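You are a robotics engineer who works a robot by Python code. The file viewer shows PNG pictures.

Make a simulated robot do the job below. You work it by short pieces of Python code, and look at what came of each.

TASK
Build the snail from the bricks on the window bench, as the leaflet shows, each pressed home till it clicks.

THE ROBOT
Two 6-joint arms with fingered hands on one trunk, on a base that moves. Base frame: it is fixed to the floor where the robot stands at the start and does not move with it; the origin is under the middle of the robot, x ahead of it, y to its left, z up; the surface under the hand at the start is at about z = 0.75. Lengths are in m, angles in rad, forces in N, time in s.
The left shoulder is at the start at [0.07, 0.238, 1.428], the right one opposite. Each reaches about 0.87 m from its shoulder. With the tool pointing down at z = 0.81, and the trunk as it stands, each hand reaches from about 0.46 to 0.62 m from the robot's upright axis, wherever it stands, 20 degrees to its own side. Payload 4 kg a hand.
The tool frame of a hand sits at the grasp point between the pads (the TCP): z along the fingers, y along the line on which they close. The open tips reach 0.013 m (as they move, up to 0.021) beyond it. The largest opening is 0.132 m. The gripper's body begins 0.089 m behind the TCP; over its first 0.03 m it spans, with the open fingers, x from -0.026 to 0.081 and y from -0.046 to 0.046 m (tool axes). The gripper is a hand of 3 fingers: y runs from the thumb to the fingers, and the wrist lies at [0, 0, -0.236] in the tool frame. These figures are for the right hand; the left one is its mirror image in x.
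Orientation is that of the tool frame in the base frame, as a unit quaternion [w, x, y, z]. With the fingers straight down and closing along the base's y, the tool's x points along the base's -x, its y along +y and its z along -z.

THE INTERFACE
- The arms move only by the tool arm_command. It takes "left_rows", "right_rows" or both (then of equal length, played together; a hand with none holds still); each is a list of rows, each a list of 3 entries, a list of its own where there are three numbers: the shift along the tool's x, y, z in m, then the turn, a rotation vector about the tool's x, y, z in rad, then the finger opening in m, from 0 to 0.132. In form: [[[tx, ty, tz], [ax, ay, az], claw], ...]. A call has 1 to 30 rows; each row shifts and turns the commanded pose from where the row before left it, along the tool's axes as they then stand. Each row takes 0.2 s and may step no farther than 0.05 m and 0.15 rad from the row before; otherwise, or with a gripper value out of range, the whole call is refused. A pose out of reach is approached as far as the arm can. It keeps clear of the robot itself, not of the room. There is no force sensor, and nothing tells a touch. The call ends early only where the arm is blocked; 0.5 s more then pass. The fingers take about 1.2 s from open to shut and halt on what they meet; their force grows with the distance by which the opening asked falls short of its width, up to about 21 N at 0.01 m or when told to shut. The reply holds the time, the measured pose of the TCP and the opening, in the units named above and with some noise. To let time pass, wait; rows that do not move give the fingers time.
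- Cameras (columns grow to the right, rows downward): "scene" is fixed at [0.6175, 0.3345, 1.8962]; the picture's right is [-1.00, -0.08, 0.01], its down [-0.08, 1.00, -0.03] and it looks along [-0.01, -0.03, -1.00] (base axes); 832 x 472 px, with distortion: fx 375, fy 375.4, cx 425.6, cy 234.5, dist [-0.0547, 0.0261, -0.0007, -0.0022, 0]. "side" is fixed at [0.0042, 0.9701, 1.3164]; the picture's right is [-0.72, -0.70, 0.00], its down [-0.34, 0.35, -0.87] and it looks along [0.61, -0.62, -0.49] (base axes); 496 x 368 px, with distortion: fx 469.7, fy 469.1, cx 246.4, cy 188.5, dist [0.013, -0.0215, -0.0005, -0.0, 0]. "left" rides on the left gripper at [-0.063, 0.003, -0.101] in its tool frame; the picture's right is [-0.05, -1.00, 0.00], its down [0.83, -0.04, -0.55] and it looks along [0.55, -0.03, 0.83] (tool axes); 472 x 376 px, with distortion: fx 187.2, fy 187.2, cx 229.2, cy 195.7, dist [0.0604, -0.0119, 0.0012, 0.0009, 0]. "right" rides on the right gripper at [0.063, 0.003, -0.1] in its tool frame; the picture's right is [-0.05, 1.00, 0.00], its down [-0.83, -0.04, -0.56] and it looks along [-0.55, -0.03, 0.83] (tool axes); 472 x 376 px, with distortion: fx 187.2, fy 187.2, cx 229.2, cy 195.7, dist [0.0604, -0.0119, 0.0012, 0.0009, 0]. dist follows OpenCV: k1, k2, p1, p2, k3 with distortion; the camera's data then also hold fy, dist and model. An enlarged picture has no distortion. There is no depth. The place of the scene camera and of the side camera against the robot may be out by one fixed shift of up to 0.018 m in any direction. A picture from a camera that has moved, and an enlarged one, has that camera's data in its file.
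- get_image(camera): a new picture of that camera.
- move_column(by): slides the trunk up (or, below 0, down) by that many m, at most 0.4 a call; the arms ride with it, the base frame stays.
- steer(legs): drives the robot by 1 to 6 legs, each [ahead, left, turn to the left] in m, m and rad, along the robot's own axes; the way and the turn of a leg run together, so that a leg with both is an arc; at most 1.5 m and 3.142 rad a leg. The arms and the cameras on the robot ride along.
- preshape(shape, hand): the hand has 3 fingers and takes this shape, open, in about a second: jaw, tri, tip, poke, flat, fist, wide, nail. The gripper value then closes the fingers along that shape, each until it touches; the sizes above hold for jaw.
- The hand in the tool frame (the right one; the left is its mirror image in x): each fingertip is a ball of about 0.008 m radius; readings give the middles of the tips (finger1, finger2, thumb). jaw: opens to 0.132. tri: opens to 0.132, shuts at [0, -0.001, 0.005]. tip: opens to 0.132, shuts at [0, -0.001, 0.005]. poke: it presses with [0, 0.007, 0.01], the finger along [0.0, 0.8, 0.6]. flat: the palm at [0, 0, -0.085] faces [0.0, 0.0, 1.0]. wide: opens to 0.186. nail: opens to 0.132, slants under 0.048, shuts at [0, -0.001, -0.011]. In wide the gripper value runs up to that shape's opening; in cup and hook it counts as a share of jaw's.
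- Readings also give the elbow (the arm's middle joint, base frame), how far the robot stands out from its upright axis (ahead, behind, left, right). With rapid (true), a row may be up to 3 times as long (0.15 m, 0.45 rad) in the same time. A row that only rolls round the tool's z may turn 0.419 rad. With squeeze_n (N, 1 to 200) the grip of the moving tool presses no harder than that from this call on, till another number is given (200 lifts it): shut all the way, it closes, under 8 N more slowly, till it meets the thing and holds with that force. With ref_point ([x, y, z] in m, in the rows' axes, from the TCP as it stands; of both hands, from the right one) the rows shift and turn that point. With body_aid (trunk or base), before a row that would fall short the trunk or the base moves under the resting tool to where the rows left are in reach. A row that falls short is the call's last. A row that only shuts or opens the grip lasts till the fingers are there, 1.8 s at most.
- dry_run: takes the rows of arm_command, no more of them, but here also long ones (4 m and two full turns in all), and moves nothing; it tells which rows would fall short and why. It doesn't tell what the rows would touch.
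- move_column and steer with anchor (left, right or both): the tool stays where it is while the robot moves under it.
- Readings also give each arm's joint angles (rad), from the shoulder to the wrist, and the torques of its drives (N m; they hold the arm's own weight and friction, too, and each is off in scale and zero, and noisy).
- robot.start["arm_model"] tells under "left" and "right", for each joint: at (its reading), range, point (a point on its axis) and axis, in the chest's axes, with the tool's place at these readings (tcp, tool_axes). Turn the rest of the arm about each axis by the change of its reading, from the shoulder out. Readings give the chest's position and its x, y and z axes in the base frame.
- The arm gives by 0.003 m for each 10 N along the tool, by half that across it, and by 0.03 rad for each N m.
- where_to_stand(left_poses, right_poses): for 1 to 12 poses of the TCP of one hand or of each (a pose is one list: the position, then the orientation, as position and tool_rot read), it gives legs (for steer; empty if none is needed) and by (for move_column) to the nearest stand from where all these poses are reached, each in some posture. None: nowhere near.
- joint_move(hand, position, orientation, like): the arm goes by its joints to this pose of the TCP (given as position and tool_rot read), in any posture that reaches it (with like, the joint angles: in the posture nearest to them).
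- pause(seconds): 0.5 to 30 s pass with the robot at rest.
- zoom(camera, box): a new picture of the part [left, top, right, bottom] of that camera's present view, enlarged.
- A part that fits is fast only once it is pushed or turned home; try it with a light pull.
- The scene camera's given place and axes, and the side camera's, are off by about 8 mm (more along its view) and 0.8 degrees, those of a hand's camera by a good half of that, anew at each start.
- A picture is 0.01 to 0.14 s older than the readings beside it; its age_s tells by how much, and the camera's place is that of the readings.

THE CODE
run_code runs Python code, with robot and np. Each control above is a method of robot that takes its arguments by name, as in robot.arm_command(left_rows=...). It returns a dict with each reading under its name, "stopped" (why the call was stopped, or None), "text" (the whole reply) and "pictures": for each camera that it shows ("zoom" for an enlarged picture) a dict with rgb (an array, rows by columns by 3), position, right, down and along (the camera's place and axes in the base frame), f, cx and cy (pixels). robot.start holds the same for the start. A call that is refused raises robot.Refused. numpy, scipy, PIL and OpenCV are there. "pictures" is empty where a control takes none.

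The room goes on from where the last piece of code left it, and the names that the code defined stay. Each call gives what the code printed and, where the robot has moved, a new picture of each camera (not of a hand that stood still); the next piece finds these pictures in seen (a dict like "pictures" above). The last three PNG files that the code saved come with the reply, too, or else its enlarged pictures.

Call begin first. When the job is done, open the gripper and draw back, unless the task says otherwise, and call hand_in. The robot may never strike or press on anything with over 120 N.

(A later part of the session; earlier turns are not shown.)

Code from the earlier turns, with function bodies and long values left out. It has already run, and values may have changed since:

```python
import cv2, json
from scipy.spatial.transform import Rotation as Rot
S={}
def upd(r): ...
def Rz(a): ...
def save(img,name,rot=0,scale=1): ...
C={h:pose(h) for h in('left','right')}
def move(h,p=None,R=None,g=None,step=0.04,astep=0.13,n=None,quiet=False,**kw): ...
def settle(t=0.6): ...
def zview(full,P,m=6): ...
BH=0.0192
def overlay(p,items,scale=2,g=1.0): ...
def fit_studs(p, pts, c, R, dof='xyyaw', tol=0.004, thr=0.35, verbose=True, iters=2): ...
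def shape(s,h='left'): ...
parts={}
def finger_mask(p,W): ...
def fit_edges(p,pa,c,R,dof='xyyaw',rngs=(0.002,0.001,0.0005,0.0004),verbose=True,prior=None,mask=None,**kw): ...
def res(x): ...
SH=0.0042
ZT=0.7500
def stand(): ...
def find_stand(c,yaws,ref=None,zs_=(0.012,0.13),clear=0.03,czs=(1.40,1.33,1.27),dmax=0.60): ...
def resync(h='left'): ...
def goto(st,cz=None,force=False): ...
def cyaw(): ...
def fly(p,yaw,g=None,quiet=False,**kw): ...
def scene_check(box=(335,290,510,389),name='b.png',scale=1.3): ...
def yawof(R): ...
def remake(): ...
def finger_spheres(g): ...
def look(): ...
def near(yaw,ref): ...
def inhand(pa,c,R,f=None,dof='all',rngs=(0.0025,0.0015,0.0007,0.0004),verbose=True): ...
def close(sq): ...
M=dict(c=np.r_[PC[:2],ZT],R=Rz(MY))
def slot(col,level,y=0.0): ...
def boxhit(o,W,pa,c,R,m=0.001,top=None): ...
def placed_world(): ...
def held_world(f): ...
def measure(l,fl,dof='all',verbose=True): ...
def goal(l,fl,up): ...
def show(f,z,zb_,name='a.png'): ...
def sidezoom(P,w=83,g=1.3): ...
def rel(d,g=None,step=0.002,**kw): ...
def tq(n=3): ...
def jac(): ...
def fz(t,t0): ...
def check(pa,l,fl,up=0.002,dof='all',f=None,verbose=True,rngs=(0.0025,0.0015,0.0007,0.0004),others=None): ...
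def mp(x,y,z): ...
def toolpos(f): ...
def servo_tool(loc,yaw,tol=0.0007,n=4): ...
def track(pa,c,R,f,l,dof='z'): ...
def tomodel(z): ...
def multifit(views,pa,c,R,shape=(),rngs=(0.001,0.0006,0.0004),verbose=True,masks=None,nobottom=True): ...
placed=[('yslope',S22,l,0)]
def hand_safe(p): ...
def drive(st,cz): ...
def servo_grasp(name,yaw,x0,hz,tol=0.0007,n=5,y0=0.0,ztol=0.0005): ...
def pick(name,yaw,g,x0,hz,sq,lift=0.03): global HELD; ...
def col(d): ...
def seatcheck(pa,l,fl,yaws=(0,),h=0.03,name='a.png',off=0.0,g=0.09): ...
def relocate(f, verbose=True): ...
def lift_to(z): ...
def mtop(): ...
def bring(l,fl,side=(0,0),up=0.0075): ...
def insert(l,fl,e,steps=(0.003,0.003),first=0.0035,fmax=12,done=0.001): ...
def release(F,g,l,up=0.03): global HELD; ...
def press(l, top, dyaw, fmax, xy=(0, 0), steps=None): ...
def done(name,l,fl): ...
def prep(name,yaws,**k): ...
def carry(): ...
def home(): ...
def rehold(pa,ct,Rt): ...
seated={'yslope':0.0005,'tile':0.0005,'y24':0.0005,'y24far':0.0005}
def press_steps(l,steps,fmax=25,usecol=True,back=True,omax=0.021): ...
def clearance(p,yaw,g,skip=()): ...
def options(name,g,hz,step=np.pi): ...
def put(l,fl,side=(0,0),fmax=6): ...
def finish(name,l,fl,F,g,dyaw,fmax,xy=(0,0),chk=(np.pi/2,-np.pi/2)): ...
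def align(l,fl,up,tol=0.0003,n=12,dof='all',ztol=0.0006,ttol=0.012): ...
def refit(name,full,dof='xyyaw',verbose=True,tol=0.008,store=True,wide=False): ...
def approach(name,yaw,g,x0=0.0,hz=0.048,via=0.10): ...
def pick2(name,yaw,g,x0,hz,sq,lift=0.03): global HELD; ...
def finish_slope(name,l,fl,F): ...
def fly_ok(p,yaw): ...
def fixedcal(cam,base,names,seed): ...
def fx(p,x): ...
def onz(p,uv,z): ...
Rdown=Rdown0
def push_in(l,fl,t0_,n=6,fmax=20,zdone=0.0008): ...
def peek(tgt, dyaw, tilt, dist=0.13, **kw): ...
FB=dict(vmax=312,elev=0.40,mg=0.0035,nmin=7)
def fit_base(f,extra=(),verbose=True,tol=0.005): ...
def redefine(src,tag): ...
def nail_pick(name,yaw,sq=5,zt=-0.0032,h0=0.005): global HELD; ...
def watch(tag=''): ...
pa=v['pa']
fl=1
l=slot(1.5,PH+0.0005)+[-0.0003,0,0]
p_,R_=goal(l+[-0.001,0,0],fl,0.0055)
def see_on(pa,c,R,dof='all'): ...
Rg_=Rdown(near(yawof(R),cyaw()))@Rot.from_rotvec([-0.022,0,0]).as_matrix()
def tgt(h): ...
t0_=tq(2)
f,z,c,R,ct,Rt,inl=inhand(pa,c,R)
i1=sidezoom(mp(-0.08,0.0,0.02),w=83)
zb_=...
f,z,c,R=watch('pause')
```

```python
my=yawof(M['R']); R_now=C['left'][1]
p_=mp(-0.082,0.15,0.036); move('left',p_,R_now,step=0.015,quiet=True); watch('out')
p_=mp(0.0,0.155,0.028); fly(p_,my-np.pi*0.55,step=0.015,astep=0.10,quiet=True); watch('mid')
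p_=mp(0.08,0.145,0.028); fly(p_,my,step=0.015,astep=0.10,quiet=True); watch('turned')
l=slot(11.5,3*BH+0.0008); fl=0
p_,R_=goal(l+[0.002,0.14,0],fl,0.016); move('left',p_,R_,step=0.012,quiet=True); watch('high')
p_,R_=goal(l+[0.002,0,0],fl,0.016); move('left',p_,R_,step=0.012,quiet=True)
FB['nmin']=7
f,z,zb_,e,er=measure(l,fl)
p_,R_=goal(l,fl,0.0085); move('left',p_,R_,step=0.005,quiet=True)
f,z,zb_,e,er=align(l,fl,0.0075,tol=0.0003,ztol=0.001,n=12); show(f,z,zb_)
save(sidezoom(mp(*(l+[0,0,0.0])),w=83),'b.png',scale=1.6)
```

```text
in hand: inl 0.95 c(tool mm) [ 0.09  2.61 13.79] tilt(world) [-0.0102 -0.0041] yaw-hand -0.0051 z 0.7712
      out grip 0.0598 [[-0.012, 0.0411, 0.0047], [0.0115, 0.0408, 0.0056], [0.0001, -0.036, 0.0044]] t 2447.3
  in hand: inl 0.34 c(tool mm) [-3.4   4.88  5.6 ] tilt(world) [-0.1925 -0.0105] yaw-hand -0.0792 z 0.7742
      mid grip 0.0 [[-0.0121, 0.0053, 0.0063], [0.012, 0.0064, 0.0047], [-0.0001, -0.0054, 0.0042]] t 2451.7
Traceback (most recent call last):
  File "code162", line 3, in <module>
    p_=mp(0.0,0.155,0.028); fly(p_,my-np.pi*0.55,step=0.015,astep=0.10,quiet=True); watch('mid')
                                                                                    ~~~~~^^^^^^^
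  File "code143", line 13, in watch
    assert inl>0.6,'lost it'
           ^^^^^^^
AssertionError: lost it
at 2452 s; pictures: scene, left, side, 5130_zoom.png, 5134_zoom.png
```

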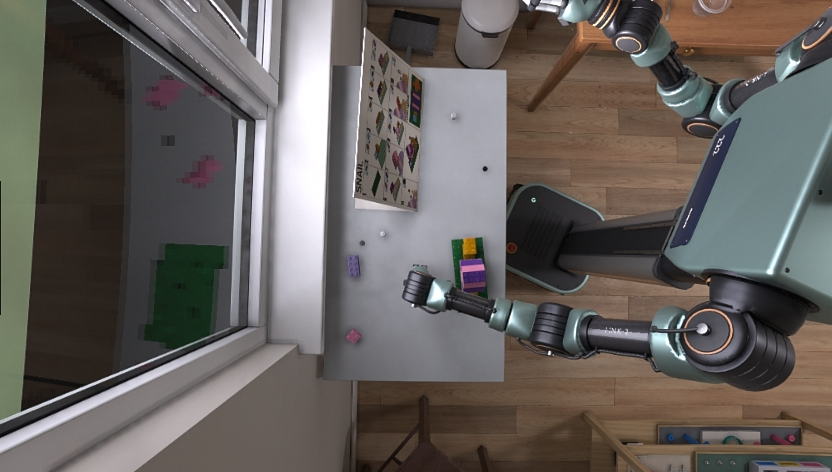

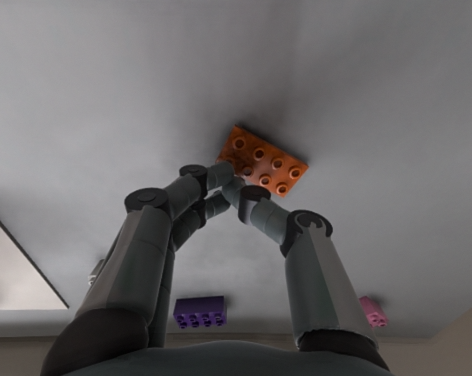

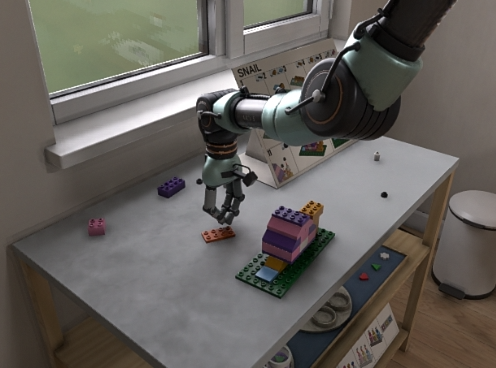

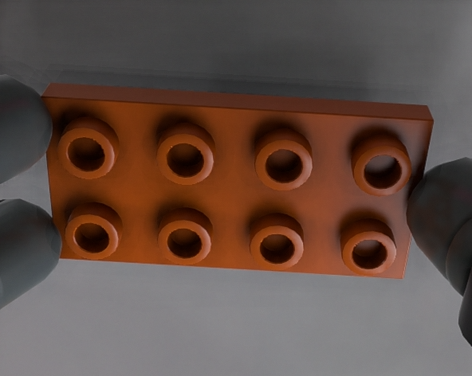

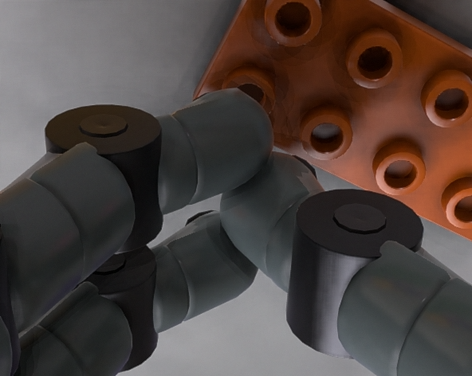

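```python
HELD={}
rel([0,0,0.04],step=0.012); shape('nail'); move('left',g=0.052,quiet=True,squeeze_n=200); settle(0.8)
f=look()
hsv=cv2.cvtColor(f['rgb'],cv2.COLOR_RGB2HSV); m=((hsv[...,0]>3)&(hsv[...,0]<16)&(hsv[...,1]>130)&(hsv[...,2]>50)).astype(np.uint8); m[230:]=0; m[:60]=0
cn=max(cv2.findContours(m,cv2.RETR_EXTERNAL,cv2.CHAIN_APPROX_NONE)[0],key=cv2.contourArea)[:,0].astype(float)
Pw=np.array([onz(f,u,ZT+0.005) for u in cn]); rc=cv2.minAreaRect((Pw[:,:2]*1000).astype(np.float32)); print(rc)
ang=np.radians(rc[2])+(np.pi/2 if rc[1][0]>rc[1][1] else 0)
v=parts['orange']; v.update(c=np.r_[np.array(rc[0])/1000,ZT],yaw=ang+np.pi*np.round((-2.0-ang)/np.pi))
z,c,R,inl=refit('orange',f,wide=True); save(overlay(z,[(pa,c,R)],scale=1.4,g=1.2),'a.png'); print(v['yaw'],M['R'].T@(c-M['c']))
```

```text
((607.4913940429688, 440.3577575683594), (63.481876373291016, 31.57574462890625), 66.34205627441406)
  orange inl 0.80 [0.6084 0.4402 0.75  ] yaw 2.7399 shift mm [ 0.9 -0.2  0. ] dyaw 0.011
2.73986783421557 [-0.0233  0.1503 -0.0005]
at 2459 s; pictures: scene, left, side, a.png
```

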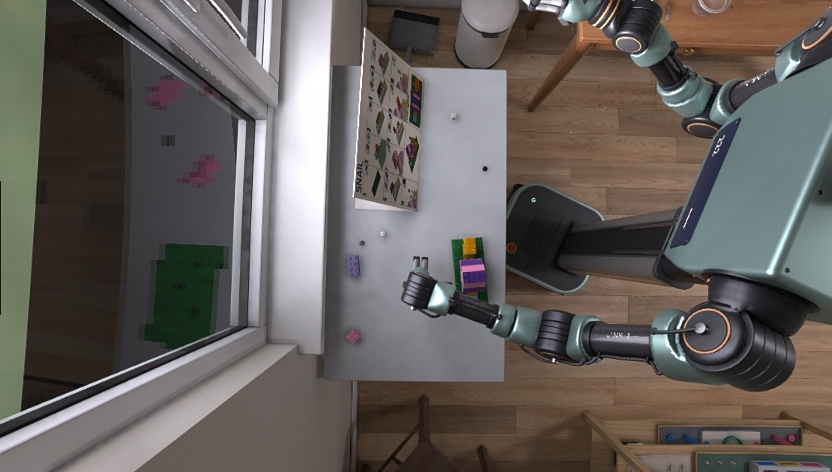

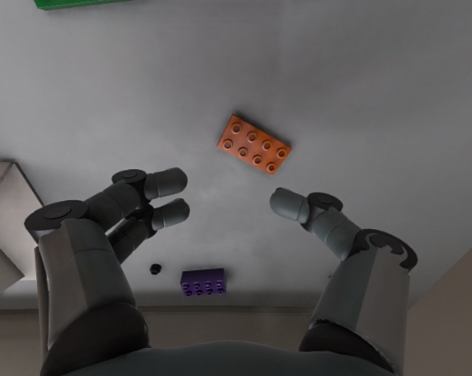

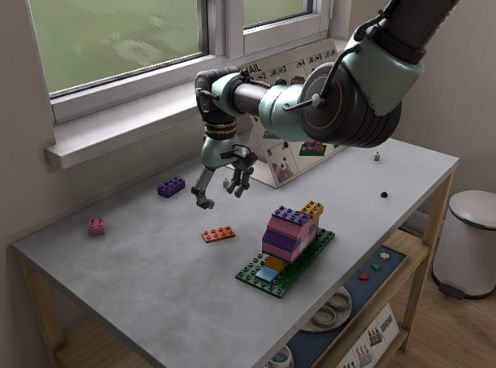

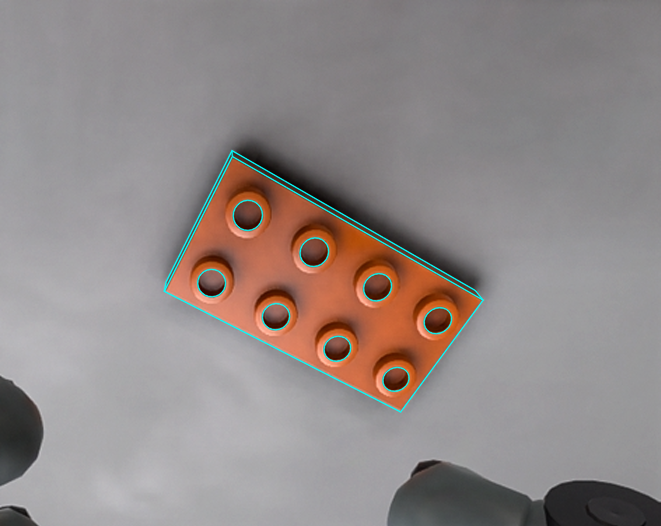

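```python
def stud_pick(name,yaw):
    global HELD
    v=parts[name]; pa=v['pa']
    fly(v['c']+[0,0,0.045],yaw,quiet=True,step=0.02); f=look(); z,c,R,inl=refit(name,f,wide=True); yaw=near(v['yaw'],yaw)
    fly(v['c']+[0,0,0.019],yaw,quiet=True,step=0.01)
    yaw,c,R=servo_grasp(name,yaw,0,0.015,tol=0.0004,ztol=0.0015,n=9,y0=0.0007)
    move('left',g=0.050,quiet=True); settle(1.0); print(S['left_grip_width'],S['left_fingertips'])
    f=look(); z,c,R,inl=refit(name,f,'xyzyaw',store=False,verbose=False); t0_=tq(2)
    col(0.0045-(f['pt'][2]-c[2])); f=look(); z,c,R,inl=refit(name,f,'xyzyaw',store=False,verbose=False)
    print('  tcp over part',np.round((f['pt']-c)*1000,2),'F~%.1f'%fz(tq(2),t0_),S['left_fingertips'])
    close(5)
    f,z,c,R,ct,Rt,inl=inhand(pa,c,R); HELD=dict(name=name,pa=pa,ct=ct,Rt=Rt)
    for d in (0.003,0.005): col(d); f,z,c,R=watch('lift')
    save(overlay(z,[(pa,c,R)],scale=1.6,g=1.2),'a.png')
v['yaw']=v['yaw']-np.pi
stud_pick('orange',v['yaw'])
zc=C['left'][0][2]; my=yawof(M['R'])
p_=mp(0.03,0.145,0); fly([p_[0],p_[1],zc],-0.9,step=0.012,astep=0.06,quiet=True); watch('a')
p_=mp(0.082,0.125,0); fly([p_[0],p_[1],zc],my,step=0.012,astep=0.06,quiet=True); f,z,c,R=watch('b')
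save(overlay(z,[(pa,c,R)],scale=1.6,g=1.2),'a.png')
```

```text
orange inl 0.76 [0.6081 0.4406 0.7484] yaw -0.4007 shift mm [-0.2  0.4 -1.6] dyaw 0.001
  grasp err [-0.95  1.55 -5.35] dyaw -0.002 inl 0.91 z 0.7483
  grasp err [ 0.36 -0.36  0.29] dyaw -0.002 inl 0.92 z 0.7486
  grasp err [ 0.47 -0.29  0.46] dyaw -0.002 inl 0.91 z 0.7494
  grasp err [-0.88  0.28 -0.2 ] dyaw -0.002 inl 0.92 z 0.7490
  grasp err [ 1.3  -0.08  0.03] dyaw -0.002 inl 0.91 z 0.7489
  grasp err [-0.09  0.34  0.04] dyaw 0.006 inl 0.93 z 0.7488
0.051 [[-0.0115, 0.0333, -0.0085], [0.0109, 0.0329, -0.0084], [-0.0002, -0.0342, -0.0115]]
  tcp over part [1.17 1.   6.56] F~1.8 [[-0.0118, 0.0332, -0.0086], [0.0121, 0.0325, -0.0084], [-0.0005, -0.0335, -0.0098]]
  grip 0.0499 [[-0.0129, 0.0321, -0.0097], [0.0122, 0.0321, -0.0095], [-0.0005, -0.0335, -0.0098]]
  in hand: inl 0.84 c(tool mm) [ 0.59 -1.43  6.46] tilt(world) [-0.0059 -0.0132] yaw-hand 0.0033 z 0.7499
  in hand: inl 0.85 c(tool mm) [ 0.51 -0.9   7.03] tilt(world) [-0.0252 -0.0053] yaw-hand 0.0031 z 0.7495
      lift grip 0.05 [[-0.0111, 0.0317, -0.0088], [0.0122, 0.0321, -0.0095], [-0.0005, -0.0335, -0.0098]] t 2479.4
  in hand: inl 0.86 c(tool mm) [ 0.45 -0.82  7.23] tilt(world) [-0.0371 -0.0042] yaw-hand 0.0041 z 0.7556
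      lift grip 0.05 [[-0.0111, 0.0317, -0.0088], [0.0115, 0.032, -0.0092], [0.0004, -0.0332, -0.0089]] t 2480.7
  in hand: inl 0.86 c(tool mm) [ 0.47 -0.8   7.36] tilt(world) [-0.0389  0.0133] yaw-hand 0.0046 z 0.7539
      a grip 0.05 [[-0.0111, 0.0317, -0.0088], [0.0115, 0.032, -0.0092], [0.0004, -0.0332, -0.0089]] t 2483.4
  in hand: inl 0.87 c(tool mm) [ 0.36 -0.83  7.2 ] tilt(world) [-0.0276  0.0341] yaw-hand 0.0068 z 0.7569
      b grip 0.05 [[-0.0111, 0.0317, -0.0088], [0.0115, 0.032, -0.0092], [0.0004, -0.0332, -0.0089]] t 2486.9
at 2487 s; pictures: scene, left, side, a.png
```

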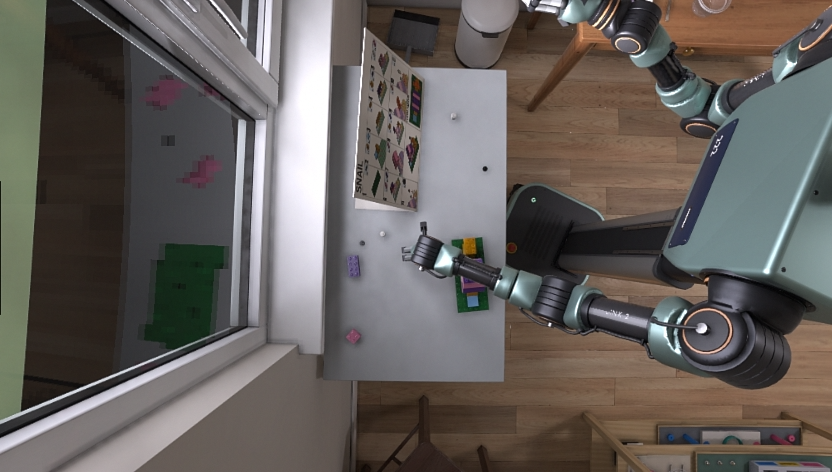

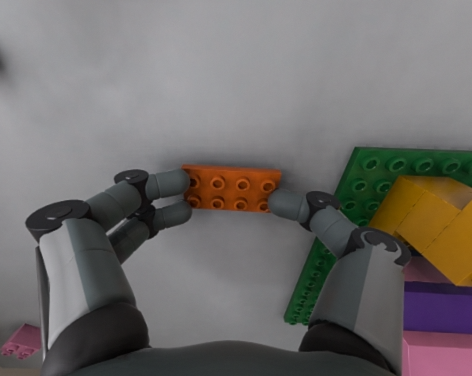

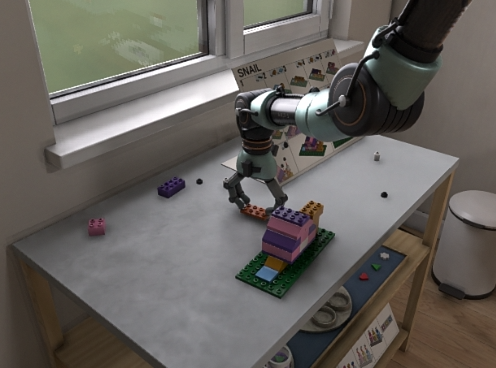

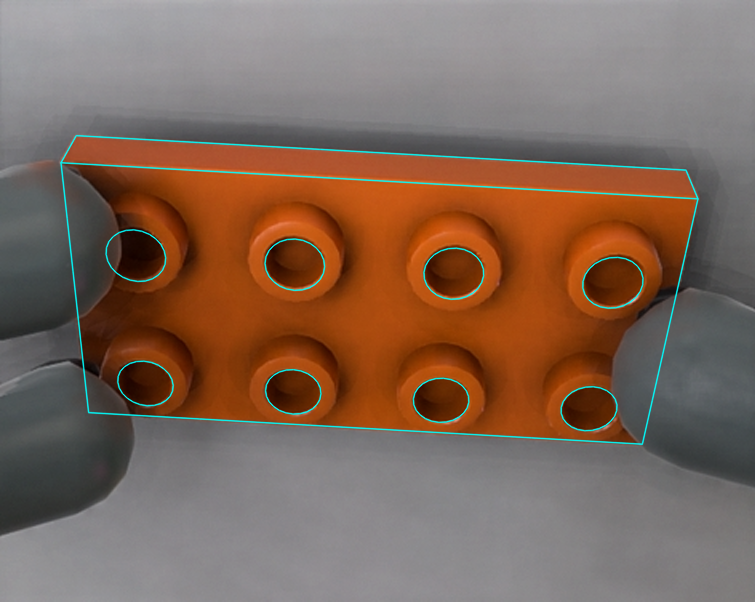

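```python
l=slot(11.5,3*BH+0.0008); fl=0; FB['nmin']=7
p_,R_=goal(l+[0.002,0.122,0],fl,0.013); move('left',p_,R_,step=0.014,quiet=True); watch('high')
assert HELD['ct'][2]<0.008
p_,R_=goal(l+[0.001,0,0],fl,0.010); move('left',p_,R_,step=0.014,quiet=True)
f,z,zb_,e,er=align(l,fl,0.0072,tol=0.00035,ztol=0.0012,ttol=0.02,n=9); show(f,z,zb_)
if np.abs(e[:2]).max()<0.0005:
    t0_=tq(2); f,z,zb_,e,er,tot,F=insert(l,fl,e,first=0.003,steps=(0.002,),fmax=4); show(f,z,zb_)
save(sidezoom(mp(*(l+[0,0,0.0])),w=83),'b.png',scale=1.6)
```

```text
in hand: inl 0.86 c(tool mm) [ 0.51 -0.93  7.4 ] tilt(world) [ 0.0076 -0.0052] yaw-hand 0.0057 z 0.8283
      high grip 0.05 [[-0.0111, 0.0317, -0.0088], [0.0121, 0.0315, -0.0107], [0.0004, -0.0332, -0.0089]] t 2489.0
  base: 18/18 rms 0.112 [0.4646 0.3888 0.7486] yaw -1.3875 tilt [0.004  0.0015]
  part vs slot mm [ 1.74  3.28 12.93] rot [ 0.0014 -0.0002  0.0047] inl 0.93 in tool [ 0.33 -0.97  7.22]
  part vs slot mm [-0.22  0.35  6.99] rot [0.0031 0.0093 0.0047] inl 0.99 in tool [ 0.35 -0.95  7.18]
  part vs slot mm [0.2  0.07 6.23] rot [0.0029 0.0098 0.0052] inl 0.99 in tool [ 0.35 -0.95  7.18]
  part vs slot mm [-0.58 -0.27  3.42] rot [0.0044 0.0102 0.0053] inl 0.96 in tool [ 0.33 -0.96  7.17]
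     F~0.2 grip 0.05
  part vs slot mm [-0.54 -0.25  2.73] rot [0.0014 0.0121 0.0045] inl 0.98 in tool [ 0.36 -0.85  6.89]
     F~2.1 grip 0.0498
at 2500 s; pictures: scene, right, left, side, a.png, b.png
```

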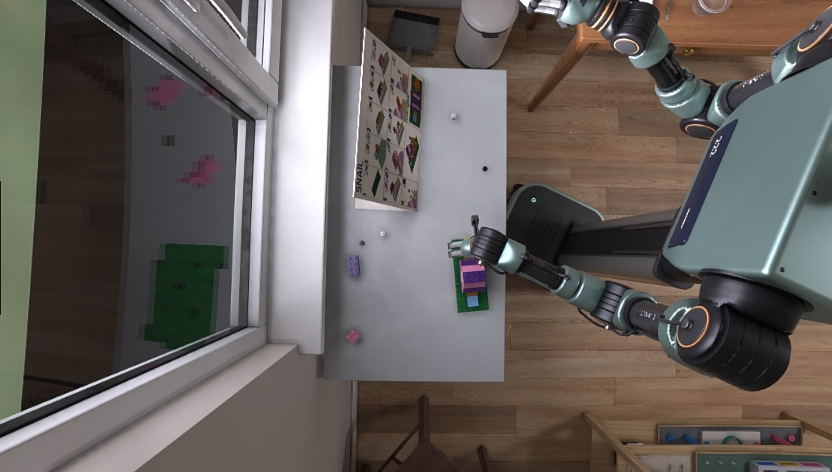

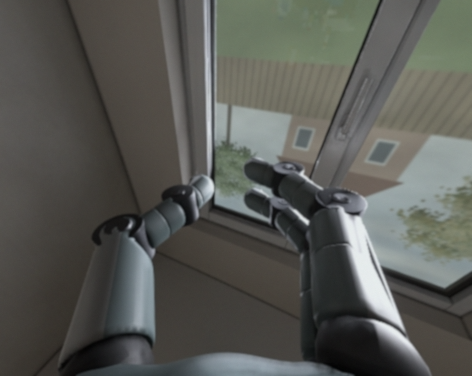

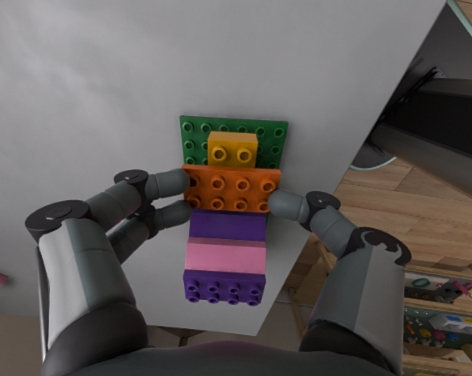

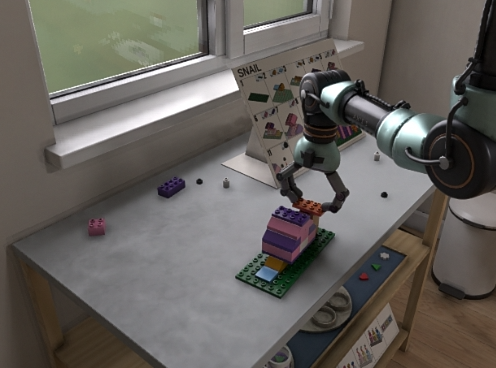

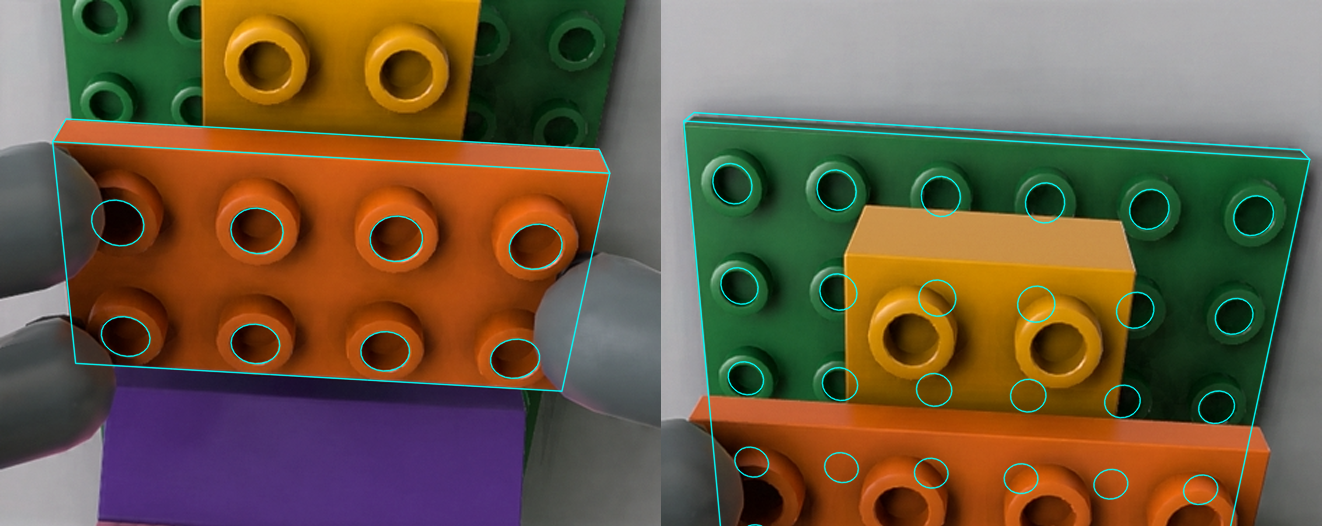

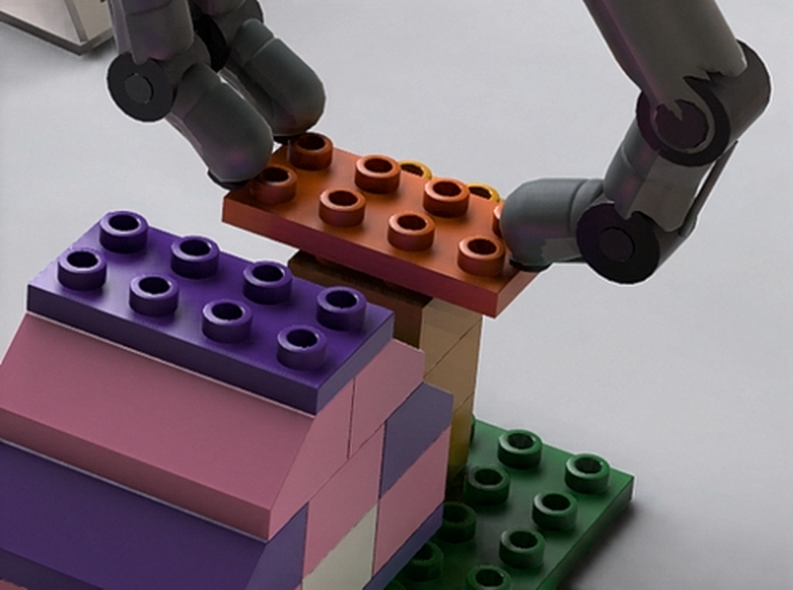

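```python
for i in range(5):
    col(-0.0025); f,z,zb_,e,er=measure(l,fl,verbose=False); F=fz(tq(2),t0_); print('     F~%.1f'%F,'grip',S['left_grip_width'],S['left_fingertips'])
    if e[2]<0.0004 or F>10 or np.abs(er[:2]).max()>0.04: break
show(f,z,zb_); save(sidezoom(mp(*(l+[0,0,0.0])),w=83),'b.png',scale=1.6)
```

```text
part vs slot mm [-0.54 -0.22  2.37] rot [0.0093 0.0171 0.0055] inl 0.98 in tool [ 0.48 -0.99  6.2 ]
     F~4.3 grip 0.0494 [[-0.0111, 0.0322, -0.0101], [0.0121, 0.0315, -0.0107], [-0.0001, -0.0335, -0.0107]]
  part vs slot mm [-0.57 -0.23  1.9 ] rot [0.0124 0.0177 0.006 ] inl 0.98 in tool [ 0.49 -0.98  5.85]
     F~6.6 grip 0.0495 [[-0.0111, 0.0322, -0.0101], [0.0121, 0.0315, -0.0107], [-0.0001, -0.0335, -0.0107]]
  part vs slot mm [-0.54 -0.2  -0.52] rot [ 0.0084 -0.0075  0.0049] inl 0.98 in tool [ 0.35 -0.92  5.71]
     F~7.2 grip 0.0494 [[-0.0111, 0.0322, -0.0101], [0.0121, 0.0315, -0.0107], [-0.0001, -0.0335, -0.0107]]
at 2507 s; pictures: scene, right, left, side, a.png, b.png
```

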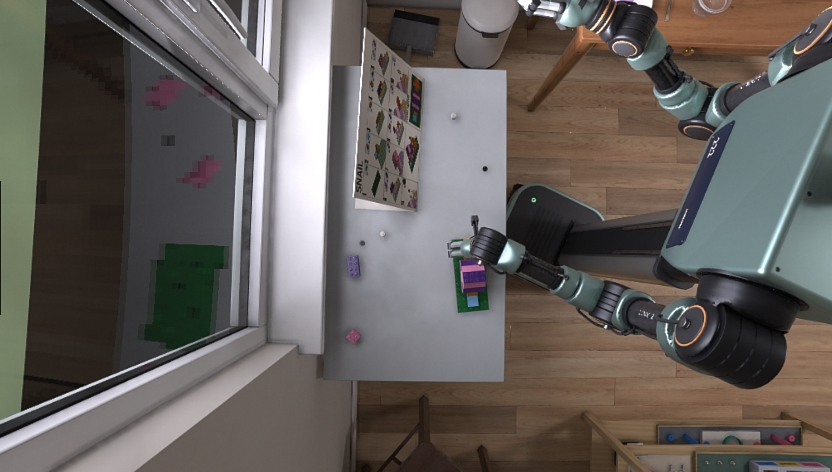

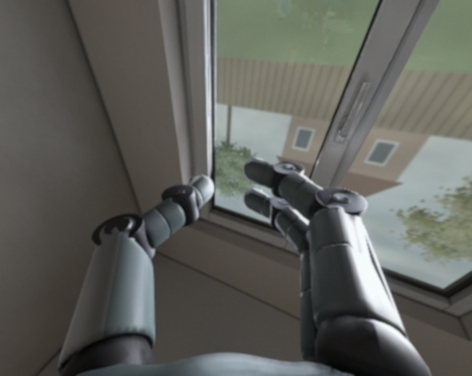

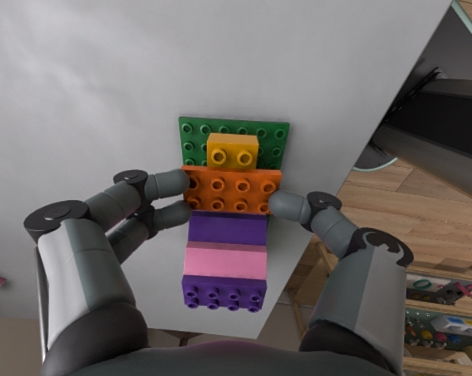

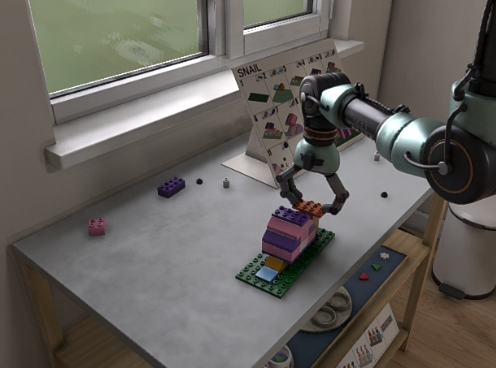

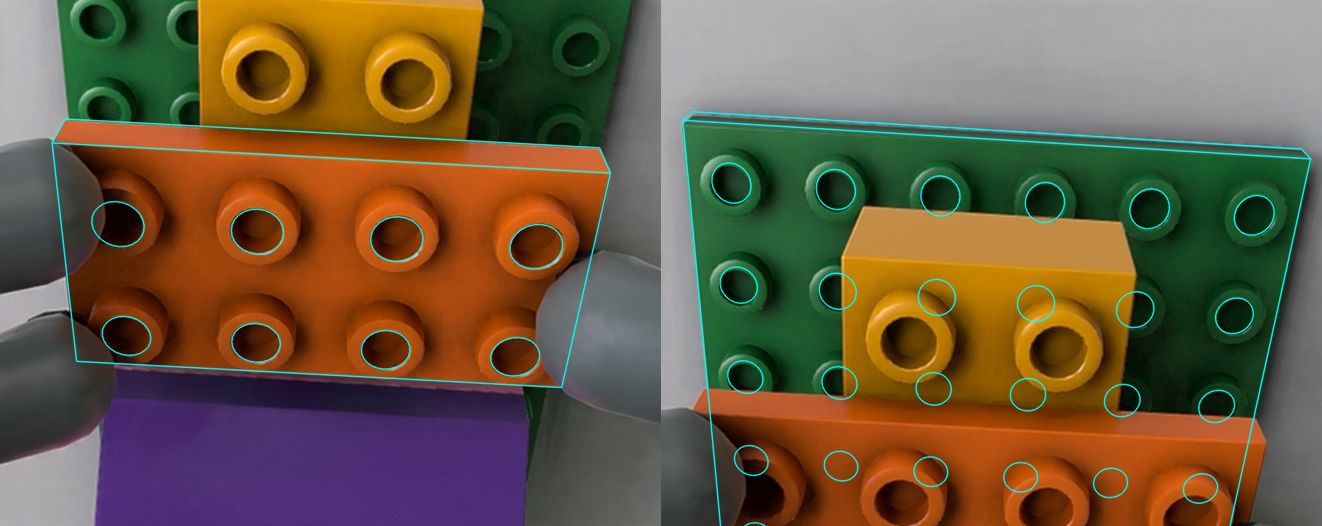

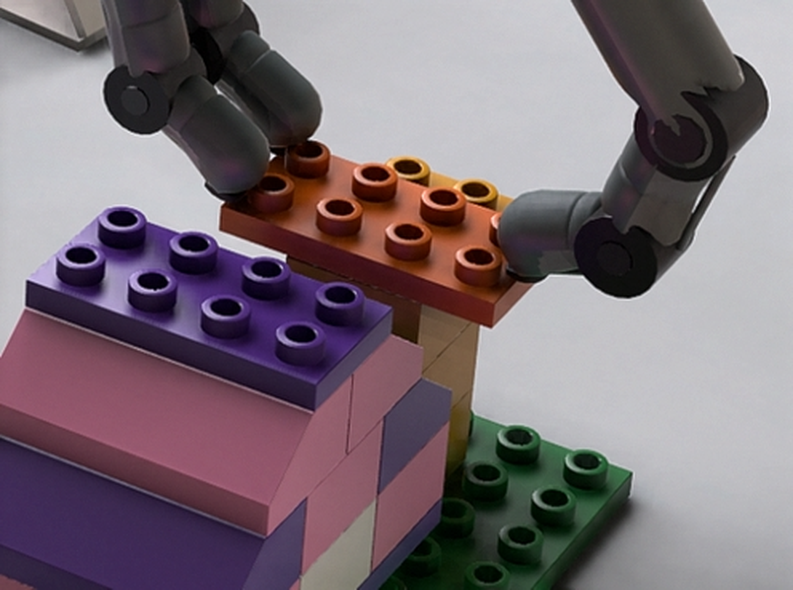

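```python
col(0.006); move('left',g=0.053,quiet=True); settle(0.6); HELD={}
col(0.010); look(); rel([0,0,0.05],step=0.012); look()
done('orange',l,0); pa=placed[-1][1]
shape('jaw'); look()
press(l,pa.h+SH+0.003,0,16,xy=(0,0),steps=[0.010,0.005]+[0.004]*8)
mv=seatcheck(pa,l,0,(np.pi/2,-np.pi/2),h=mtop()+0.028-l[2]-pa.h,off=0.015)
lift_to(ZT+mtop()+0.05); save(sidezoom(mp(0.06,0,0.065),w=83),'b.png',scale=1.6)
```

```text
press from [-0.3 -0.9 31. ]
  down 10 tool [-0.4 -1.5 22.9] F~2.2 tipz [4.1, 3.7, 2.2] 
  down 15 tool [-0.1 -1.1 22.2] F~7.7 tipz [4.4, 3.7, 1.4] 
  down 19 tool [-0.3  1.2 20.5] F~10.9 tipz [3.6, 2.6, 1.4] 
  down 23 tool [-0.2  2.1 19.4] F~17.1 tipz [2.9, 2.8, 1.7] 
  seat: offset mm [ 0.    0.   -0.22] rot [ 0.0112 -0.0119  0.    ] inl 0.85
  seat: offset mm [ 0.    0.   -0.18] rot [ 0.0011 -0.0135 -0.    ] inl 0.93
  multi [-0.12  0.   -0.19] [ 0.0068 -0.0011 -0.0033] 0.069
at 2547 s; pictures: scene, right, left, side, a.png, b.png
```

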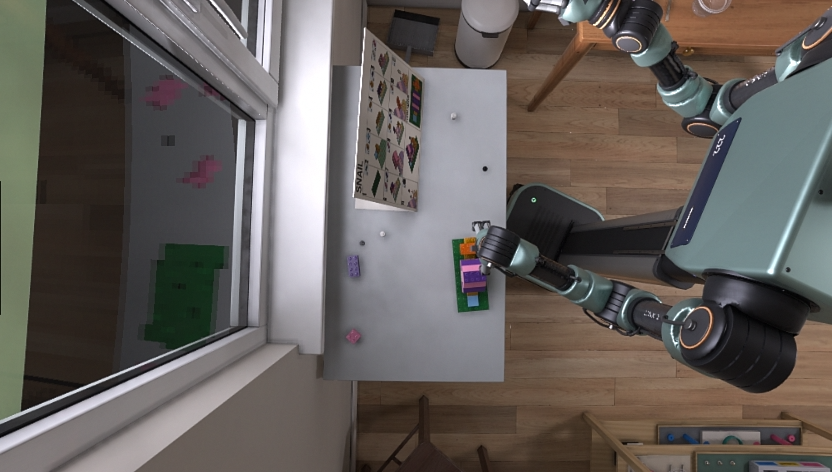

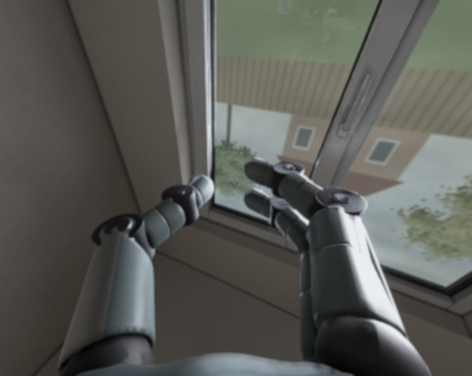

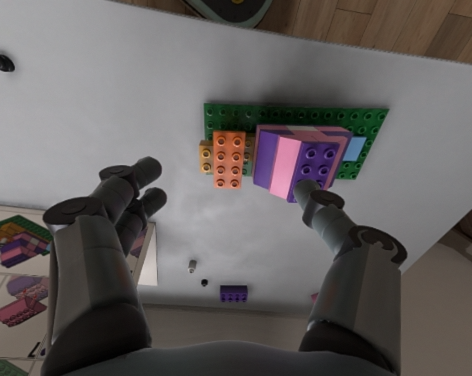

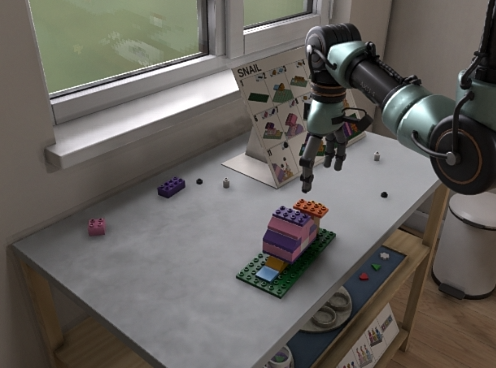

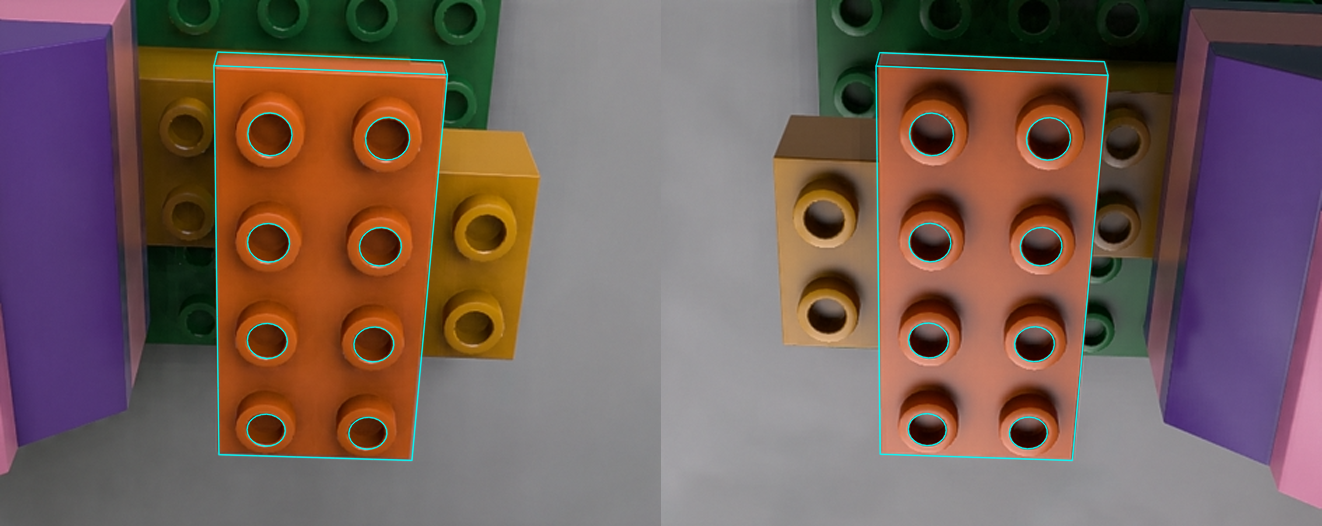

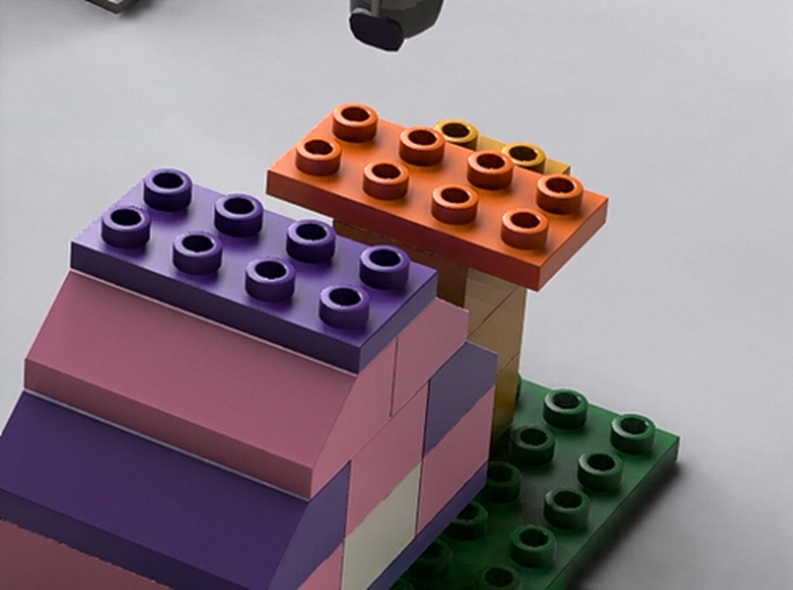

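```python
seated['orange']=-0.0002
for n in ('wr_b','br_b','wr_a','br_a'):
    for yw in ([-3.14],[-2.6]):
        print(n,yw,find_stand(parts[n]['c'],yw),clearance(parts[n]['c']+[0,0,0.02],yw[0],0.035,(n,)))
```

```text
wr_b [-3.14] (array([ 0.04,  0.2 , -1.  ]), 1.33, -3.14, array([ 0.3852,  0.0853,  0.    ,  1.1226,  0.0805, -1.5121, -0.6063])) [(69.8, 'leaflet'), (140.6, 'br_b')]
wr_b [-2.6] (array([ 0.04,  0.2 , -1.  ]), 1.33, -2.6, array([ 0.3852,  0.0853,  0.    ,  1.1226,  0.0805, -1.5121, -0.0663])) [(59.3, 'leaflet'), (131.0, 'br_b')]
br_b [-3.14] (array([ 0.02,  0.2 , -0.8 ]), 1.4, -3.14, array([-0.0186, -0.0743,  0.    ,  1.4172, -0.074 , -1.4018, -0.758 ])) [(130.4, 'wr_b'), (161.2, 'base')]
br_b [-2.6] (array([ 0.02,  0.2 , -0.8 ]), 1.4, -2.6, array([-0.0186, -0.0743,  0.    ,  1.4172, -0.074 , -1.4018, -0.218 ])) [(127.4, 'wr_b'), (154.4, 'leaflet')]
wr_a [-3.14] (array([ 0.04,  0.2 , -0.6 ]), 1.27, -3.14, array([ 0.4758,  0.4776,  0.    ,  1.019 ,  0.4217, -1.55  , -1.2127])) [(17.2, 'leaflet'), (44.2, 'br_a')]
wr_a [-2.6] (array([ 0.04,  0.2 , -0.6 ]), 1.27, -2.6, array([ 0.4758,  0.4776,  0.    ,  1.019 ,  0.4217, -1.55  , -0.6727])) [(17.9, 'leaflet'), (41.4, 'br_a')]
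br_a [-3.14] (array([ 0.04,  0.28, -1.  ]), 1.27, -3.14, array([ 0.1333,  0.9411,  0.    ,  0.9414,  0.9691, -1.3355, -1.0808])) [(1.4, 'spare_p24'), (31.1, 'wr_a')]
br_a [-2.6] (array([ 0.04,  0.28, -1.  ]), 1.27, -2.6, array([ 0.1333,  0.9411,  0.    ,  0.9414,  0.9691, -1.3355, -0.5408])) [(18.8, 'spare_p24'), (46.9, 'wr_a')]
at 2547 s; pictures: none, as the robot has not moved
```

```python
yaw=prep('wr_b',[-3.0]); v=parts['wr_b']; pa=v['pa']
fly(v['c']+[0,0,0.13],yaw,g=0.04,quiet=True); fly(v['c']+[0,0,0.075],yaw,quiet=True)
def see_round(name,c=None,R=np.eye(3),tol=0.012,dof='xy',f=None,store=True,verbose=True,thr=0.25):
    v=parts[name]; pa=v['pa']; c0=v['c'] if c is None else c
    f=f or look(); H=pa.hull(); z=zview(f,H@R.T*[1,1,1]+c0+np.sign(H)*[tol*0.7,tol*0.7,0],m=8)
    o=fit_studs(z,pa.studs,c0,R,'xy',tol=tol,verbose=False,thr=thr); c=o[0] if o else c0
    c2,R2,inl=fit_edges(z,pa,c,R,dof,rngs=(0.0012,0.0007,0.0004) if o else (0.004,0.002,0.001,0.0005),verbose=False)
    if verbose: print('  %s stud'%name,np.round(c,4) if o else None,'edges',np.round(c2,4),'inl %.2f'%inl,'moved',np.round((c-c0)*1000,1))
    if store and o: v['c']=np.r_[c[:2],ZT]
    return f,z,(c if o else c2),c2,R2,inl
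f,z,c,c2,R2,inl=see_round('wr_b'); i1=overlay(z,[(pa,c,np.eye(3))],scale=1.4,g=1.0)
fly(v['c']+[0,0,0.045],yaw,quiet=True); f,z,c,c2,R2,inl=see_round('wr_b',tol=0.005)
save(np.hstack([i1,overlay(z,[(pa,c,np.eye(3))],scale=1.4,g=1.0)]),'a.png')
```

```text
wr_b (array([ 0.04,  0.2 , -1.  ]), 1.33, -3.0, array([ 0.3852,  0.0853,  0.    ,  1.1226,  0.0805, -1.5121, -0.4663]))
stand (0.0409, 0.2013, -0.998) chest z 1.3307 hand [0.5609 0.0126 0.9052] clear 0.041
  wr_b stud [ 0.5612 -0.0955  0.75  ] edges [ 0.5613 -0.0955  0.75  ] inl 0.74 moved [ 0.8 -0.2  0. ]
  wr_b stud [ 0.5615 -0.0951  0.75  ] edges [ 0.5616 -0.0951  0.75  ] inl 0.83 moved [0.3 0.4 0. ]
at 2559 s; pictures: scene, right, left, side, a.png
```

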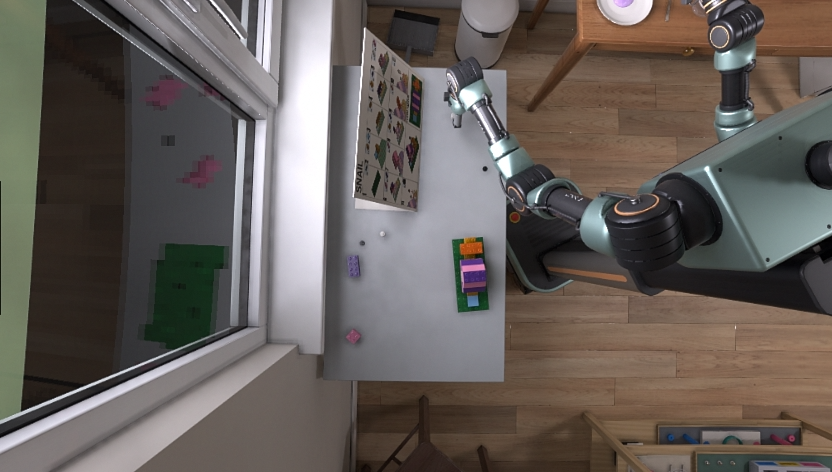

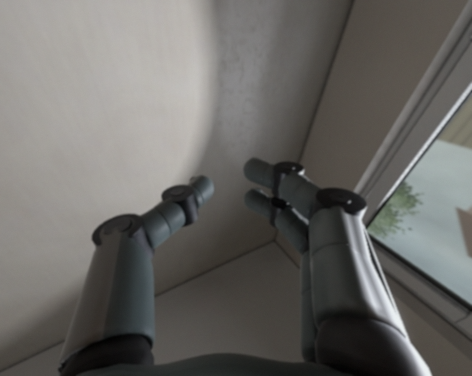

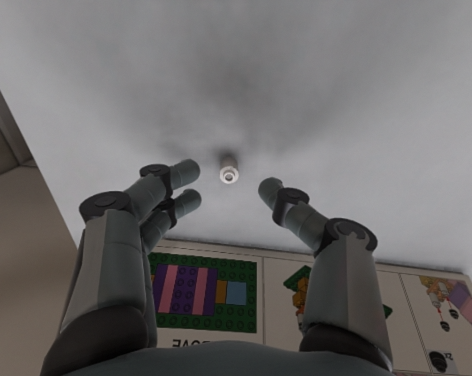

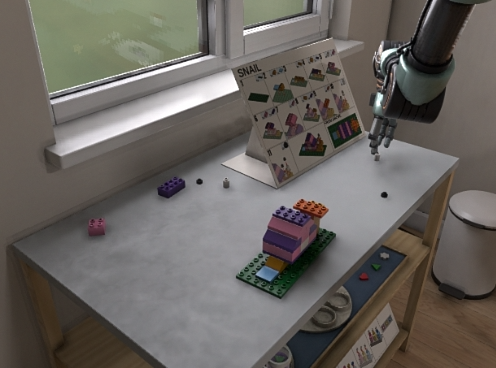

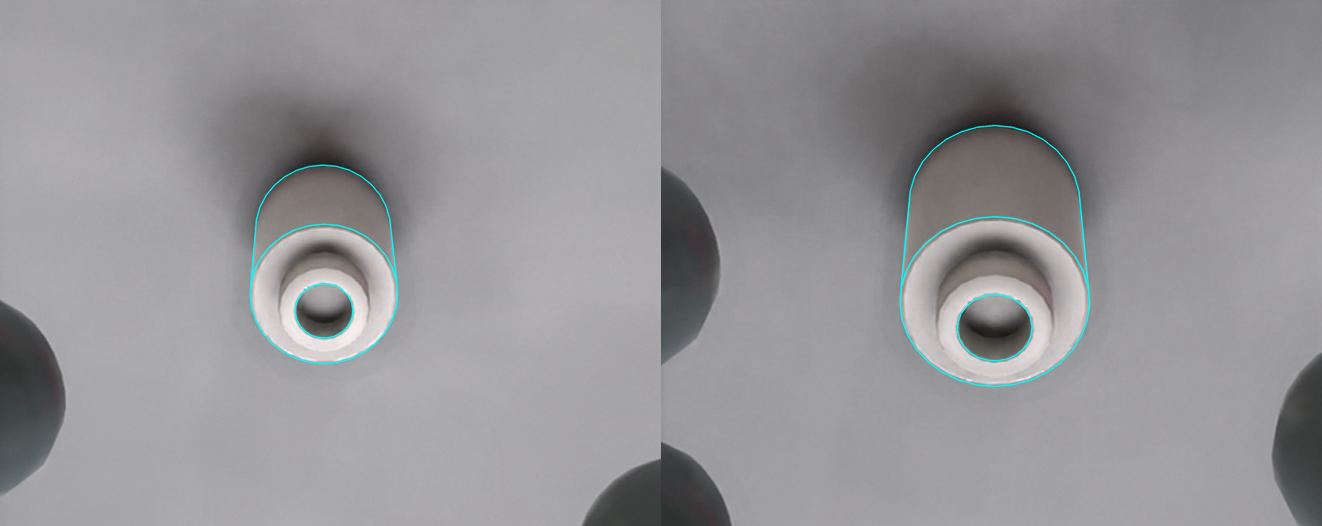

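```python
def round_pick(name,yaw,hz=0.020,y0=0.0023,tilt=-0.04,sq=6,g=0.030):
    global HELD
    v=parts[name]; pa=v['pa']; Rg=Rdown(yaw)@Rot.from_rotvec([tilt,0,0]).as_matrix()
    def tg(h): return v['c']+[0,0,h]-Rdown(yaw)@[0,y0,0]
    move('left',tg(0.042),Rg,g=g,step=0.01,quiet=True); settle(0.4); see_round(name,tol=0.004,verbose=False)
    move('left',tg(hz+0.004),Rg,step=0.008,quiet=True)
    for i in range(7):
        f,z,c,c2,R2,inl=see_round(name,tol=0.004,verbose=False); e=tg(hz+0.003)-f['pt']; print('  err',np.round(Rz(yaw).T@e*1000,2),'inl %.2f'%inl)
        if np.abs(e[:2]).max()<0.0005 and abs(e[2])<0.0015: break
        move('left',tg(hz+0.003),Rg,step=0.008,quiet=True)
    col(hz-(f['pt'][2]-ZT)); f,z,c,c2,R2,inl=see_round(name,tol=0.004,verbose=False); i1=overlay(z,[(pa,c,np.eye(3))],scale=1.2)
    close(sq)
    f=look(); R=Rz(yaw); HELD=dict(name=name,pa=pa,ct=f['Rt'].T@(c-f['pt']),Rt=f['Rt'].T@R)
    f,z,c,R,inl=hold_round(f); i2=overlay(z,[(pa,c,R)],scale=1.2)
    col(0.004); f,z,c,R,inl=hold_round(); col(0.008); f,z,c,R,inl=hold_round()
    save(np.hstack([i1,i2,overlay(z,[(pa,c,R)],scale=1.2)]),'a.png')
def hold_round(f=None,verbose=True,dof='all'):
    f=f or look(); pa,c,R=held_world(f); H=pa.hull(); z=zview(f,H@R.T+c,m=14)
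    o=fit_studs(z,pa.studs,c,R,'xy',tol=0.004,verbose=False,thr=0.25); c1=o[0] if o else c
    c2,R2,inl=fit_edges(z,pa,c1,R,dof,rngs=(0.0012,0.0007,0.0004),verbose=False)
    # keep the turn about the axis as it was
    a=R2[:,2]; R2=Rot.align_vectors([a],[R[:,2]])[0].as_matrix()@R
    if verbose: print('  held: stud',np.round(f['Rt'].T@(c1-f['pt'])*1000,2) if o else None,'edges',np.round(f['Rt'].T@(c2-f['pt'])*1000,2),'axis',np.round(Rz(cyaw()).T@a,3)[:2],'inl %.2f'%inl,'grip',S['left_grip_width'],S['left_fingertips'])
    if o: HELD['ct']=f['Rt'].T@(c1-f['pt'])
    return f,z,c2,R2,inl
round_pick('wr_b',yaw)
```

```text
Traceback (most recent call last):
  File "code170", line 26, in <module>
    round_pick('wr_b',yaw)
    ~~~~~~~~~~^^^^^^^^^^^^
  File "code170", line 5, in round_pick
    move('left',tg(0.042),Rg,g=g,step=0.01,quiet=True); settle(0.4); see_round(name,tol=0.004,verbose=False)
                                                        ~~~~~~^^^^^
  File "code16", line 2, in settle
    def settle(t=0.6): return upd(robot.pause(seconds=t))
                                  ~~~~~~~~~~~^^^^^^^^^^^
Refused: 0.4 is not a number from 0.5 to 30
at 2560 s; pictures: scene, left, side
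```

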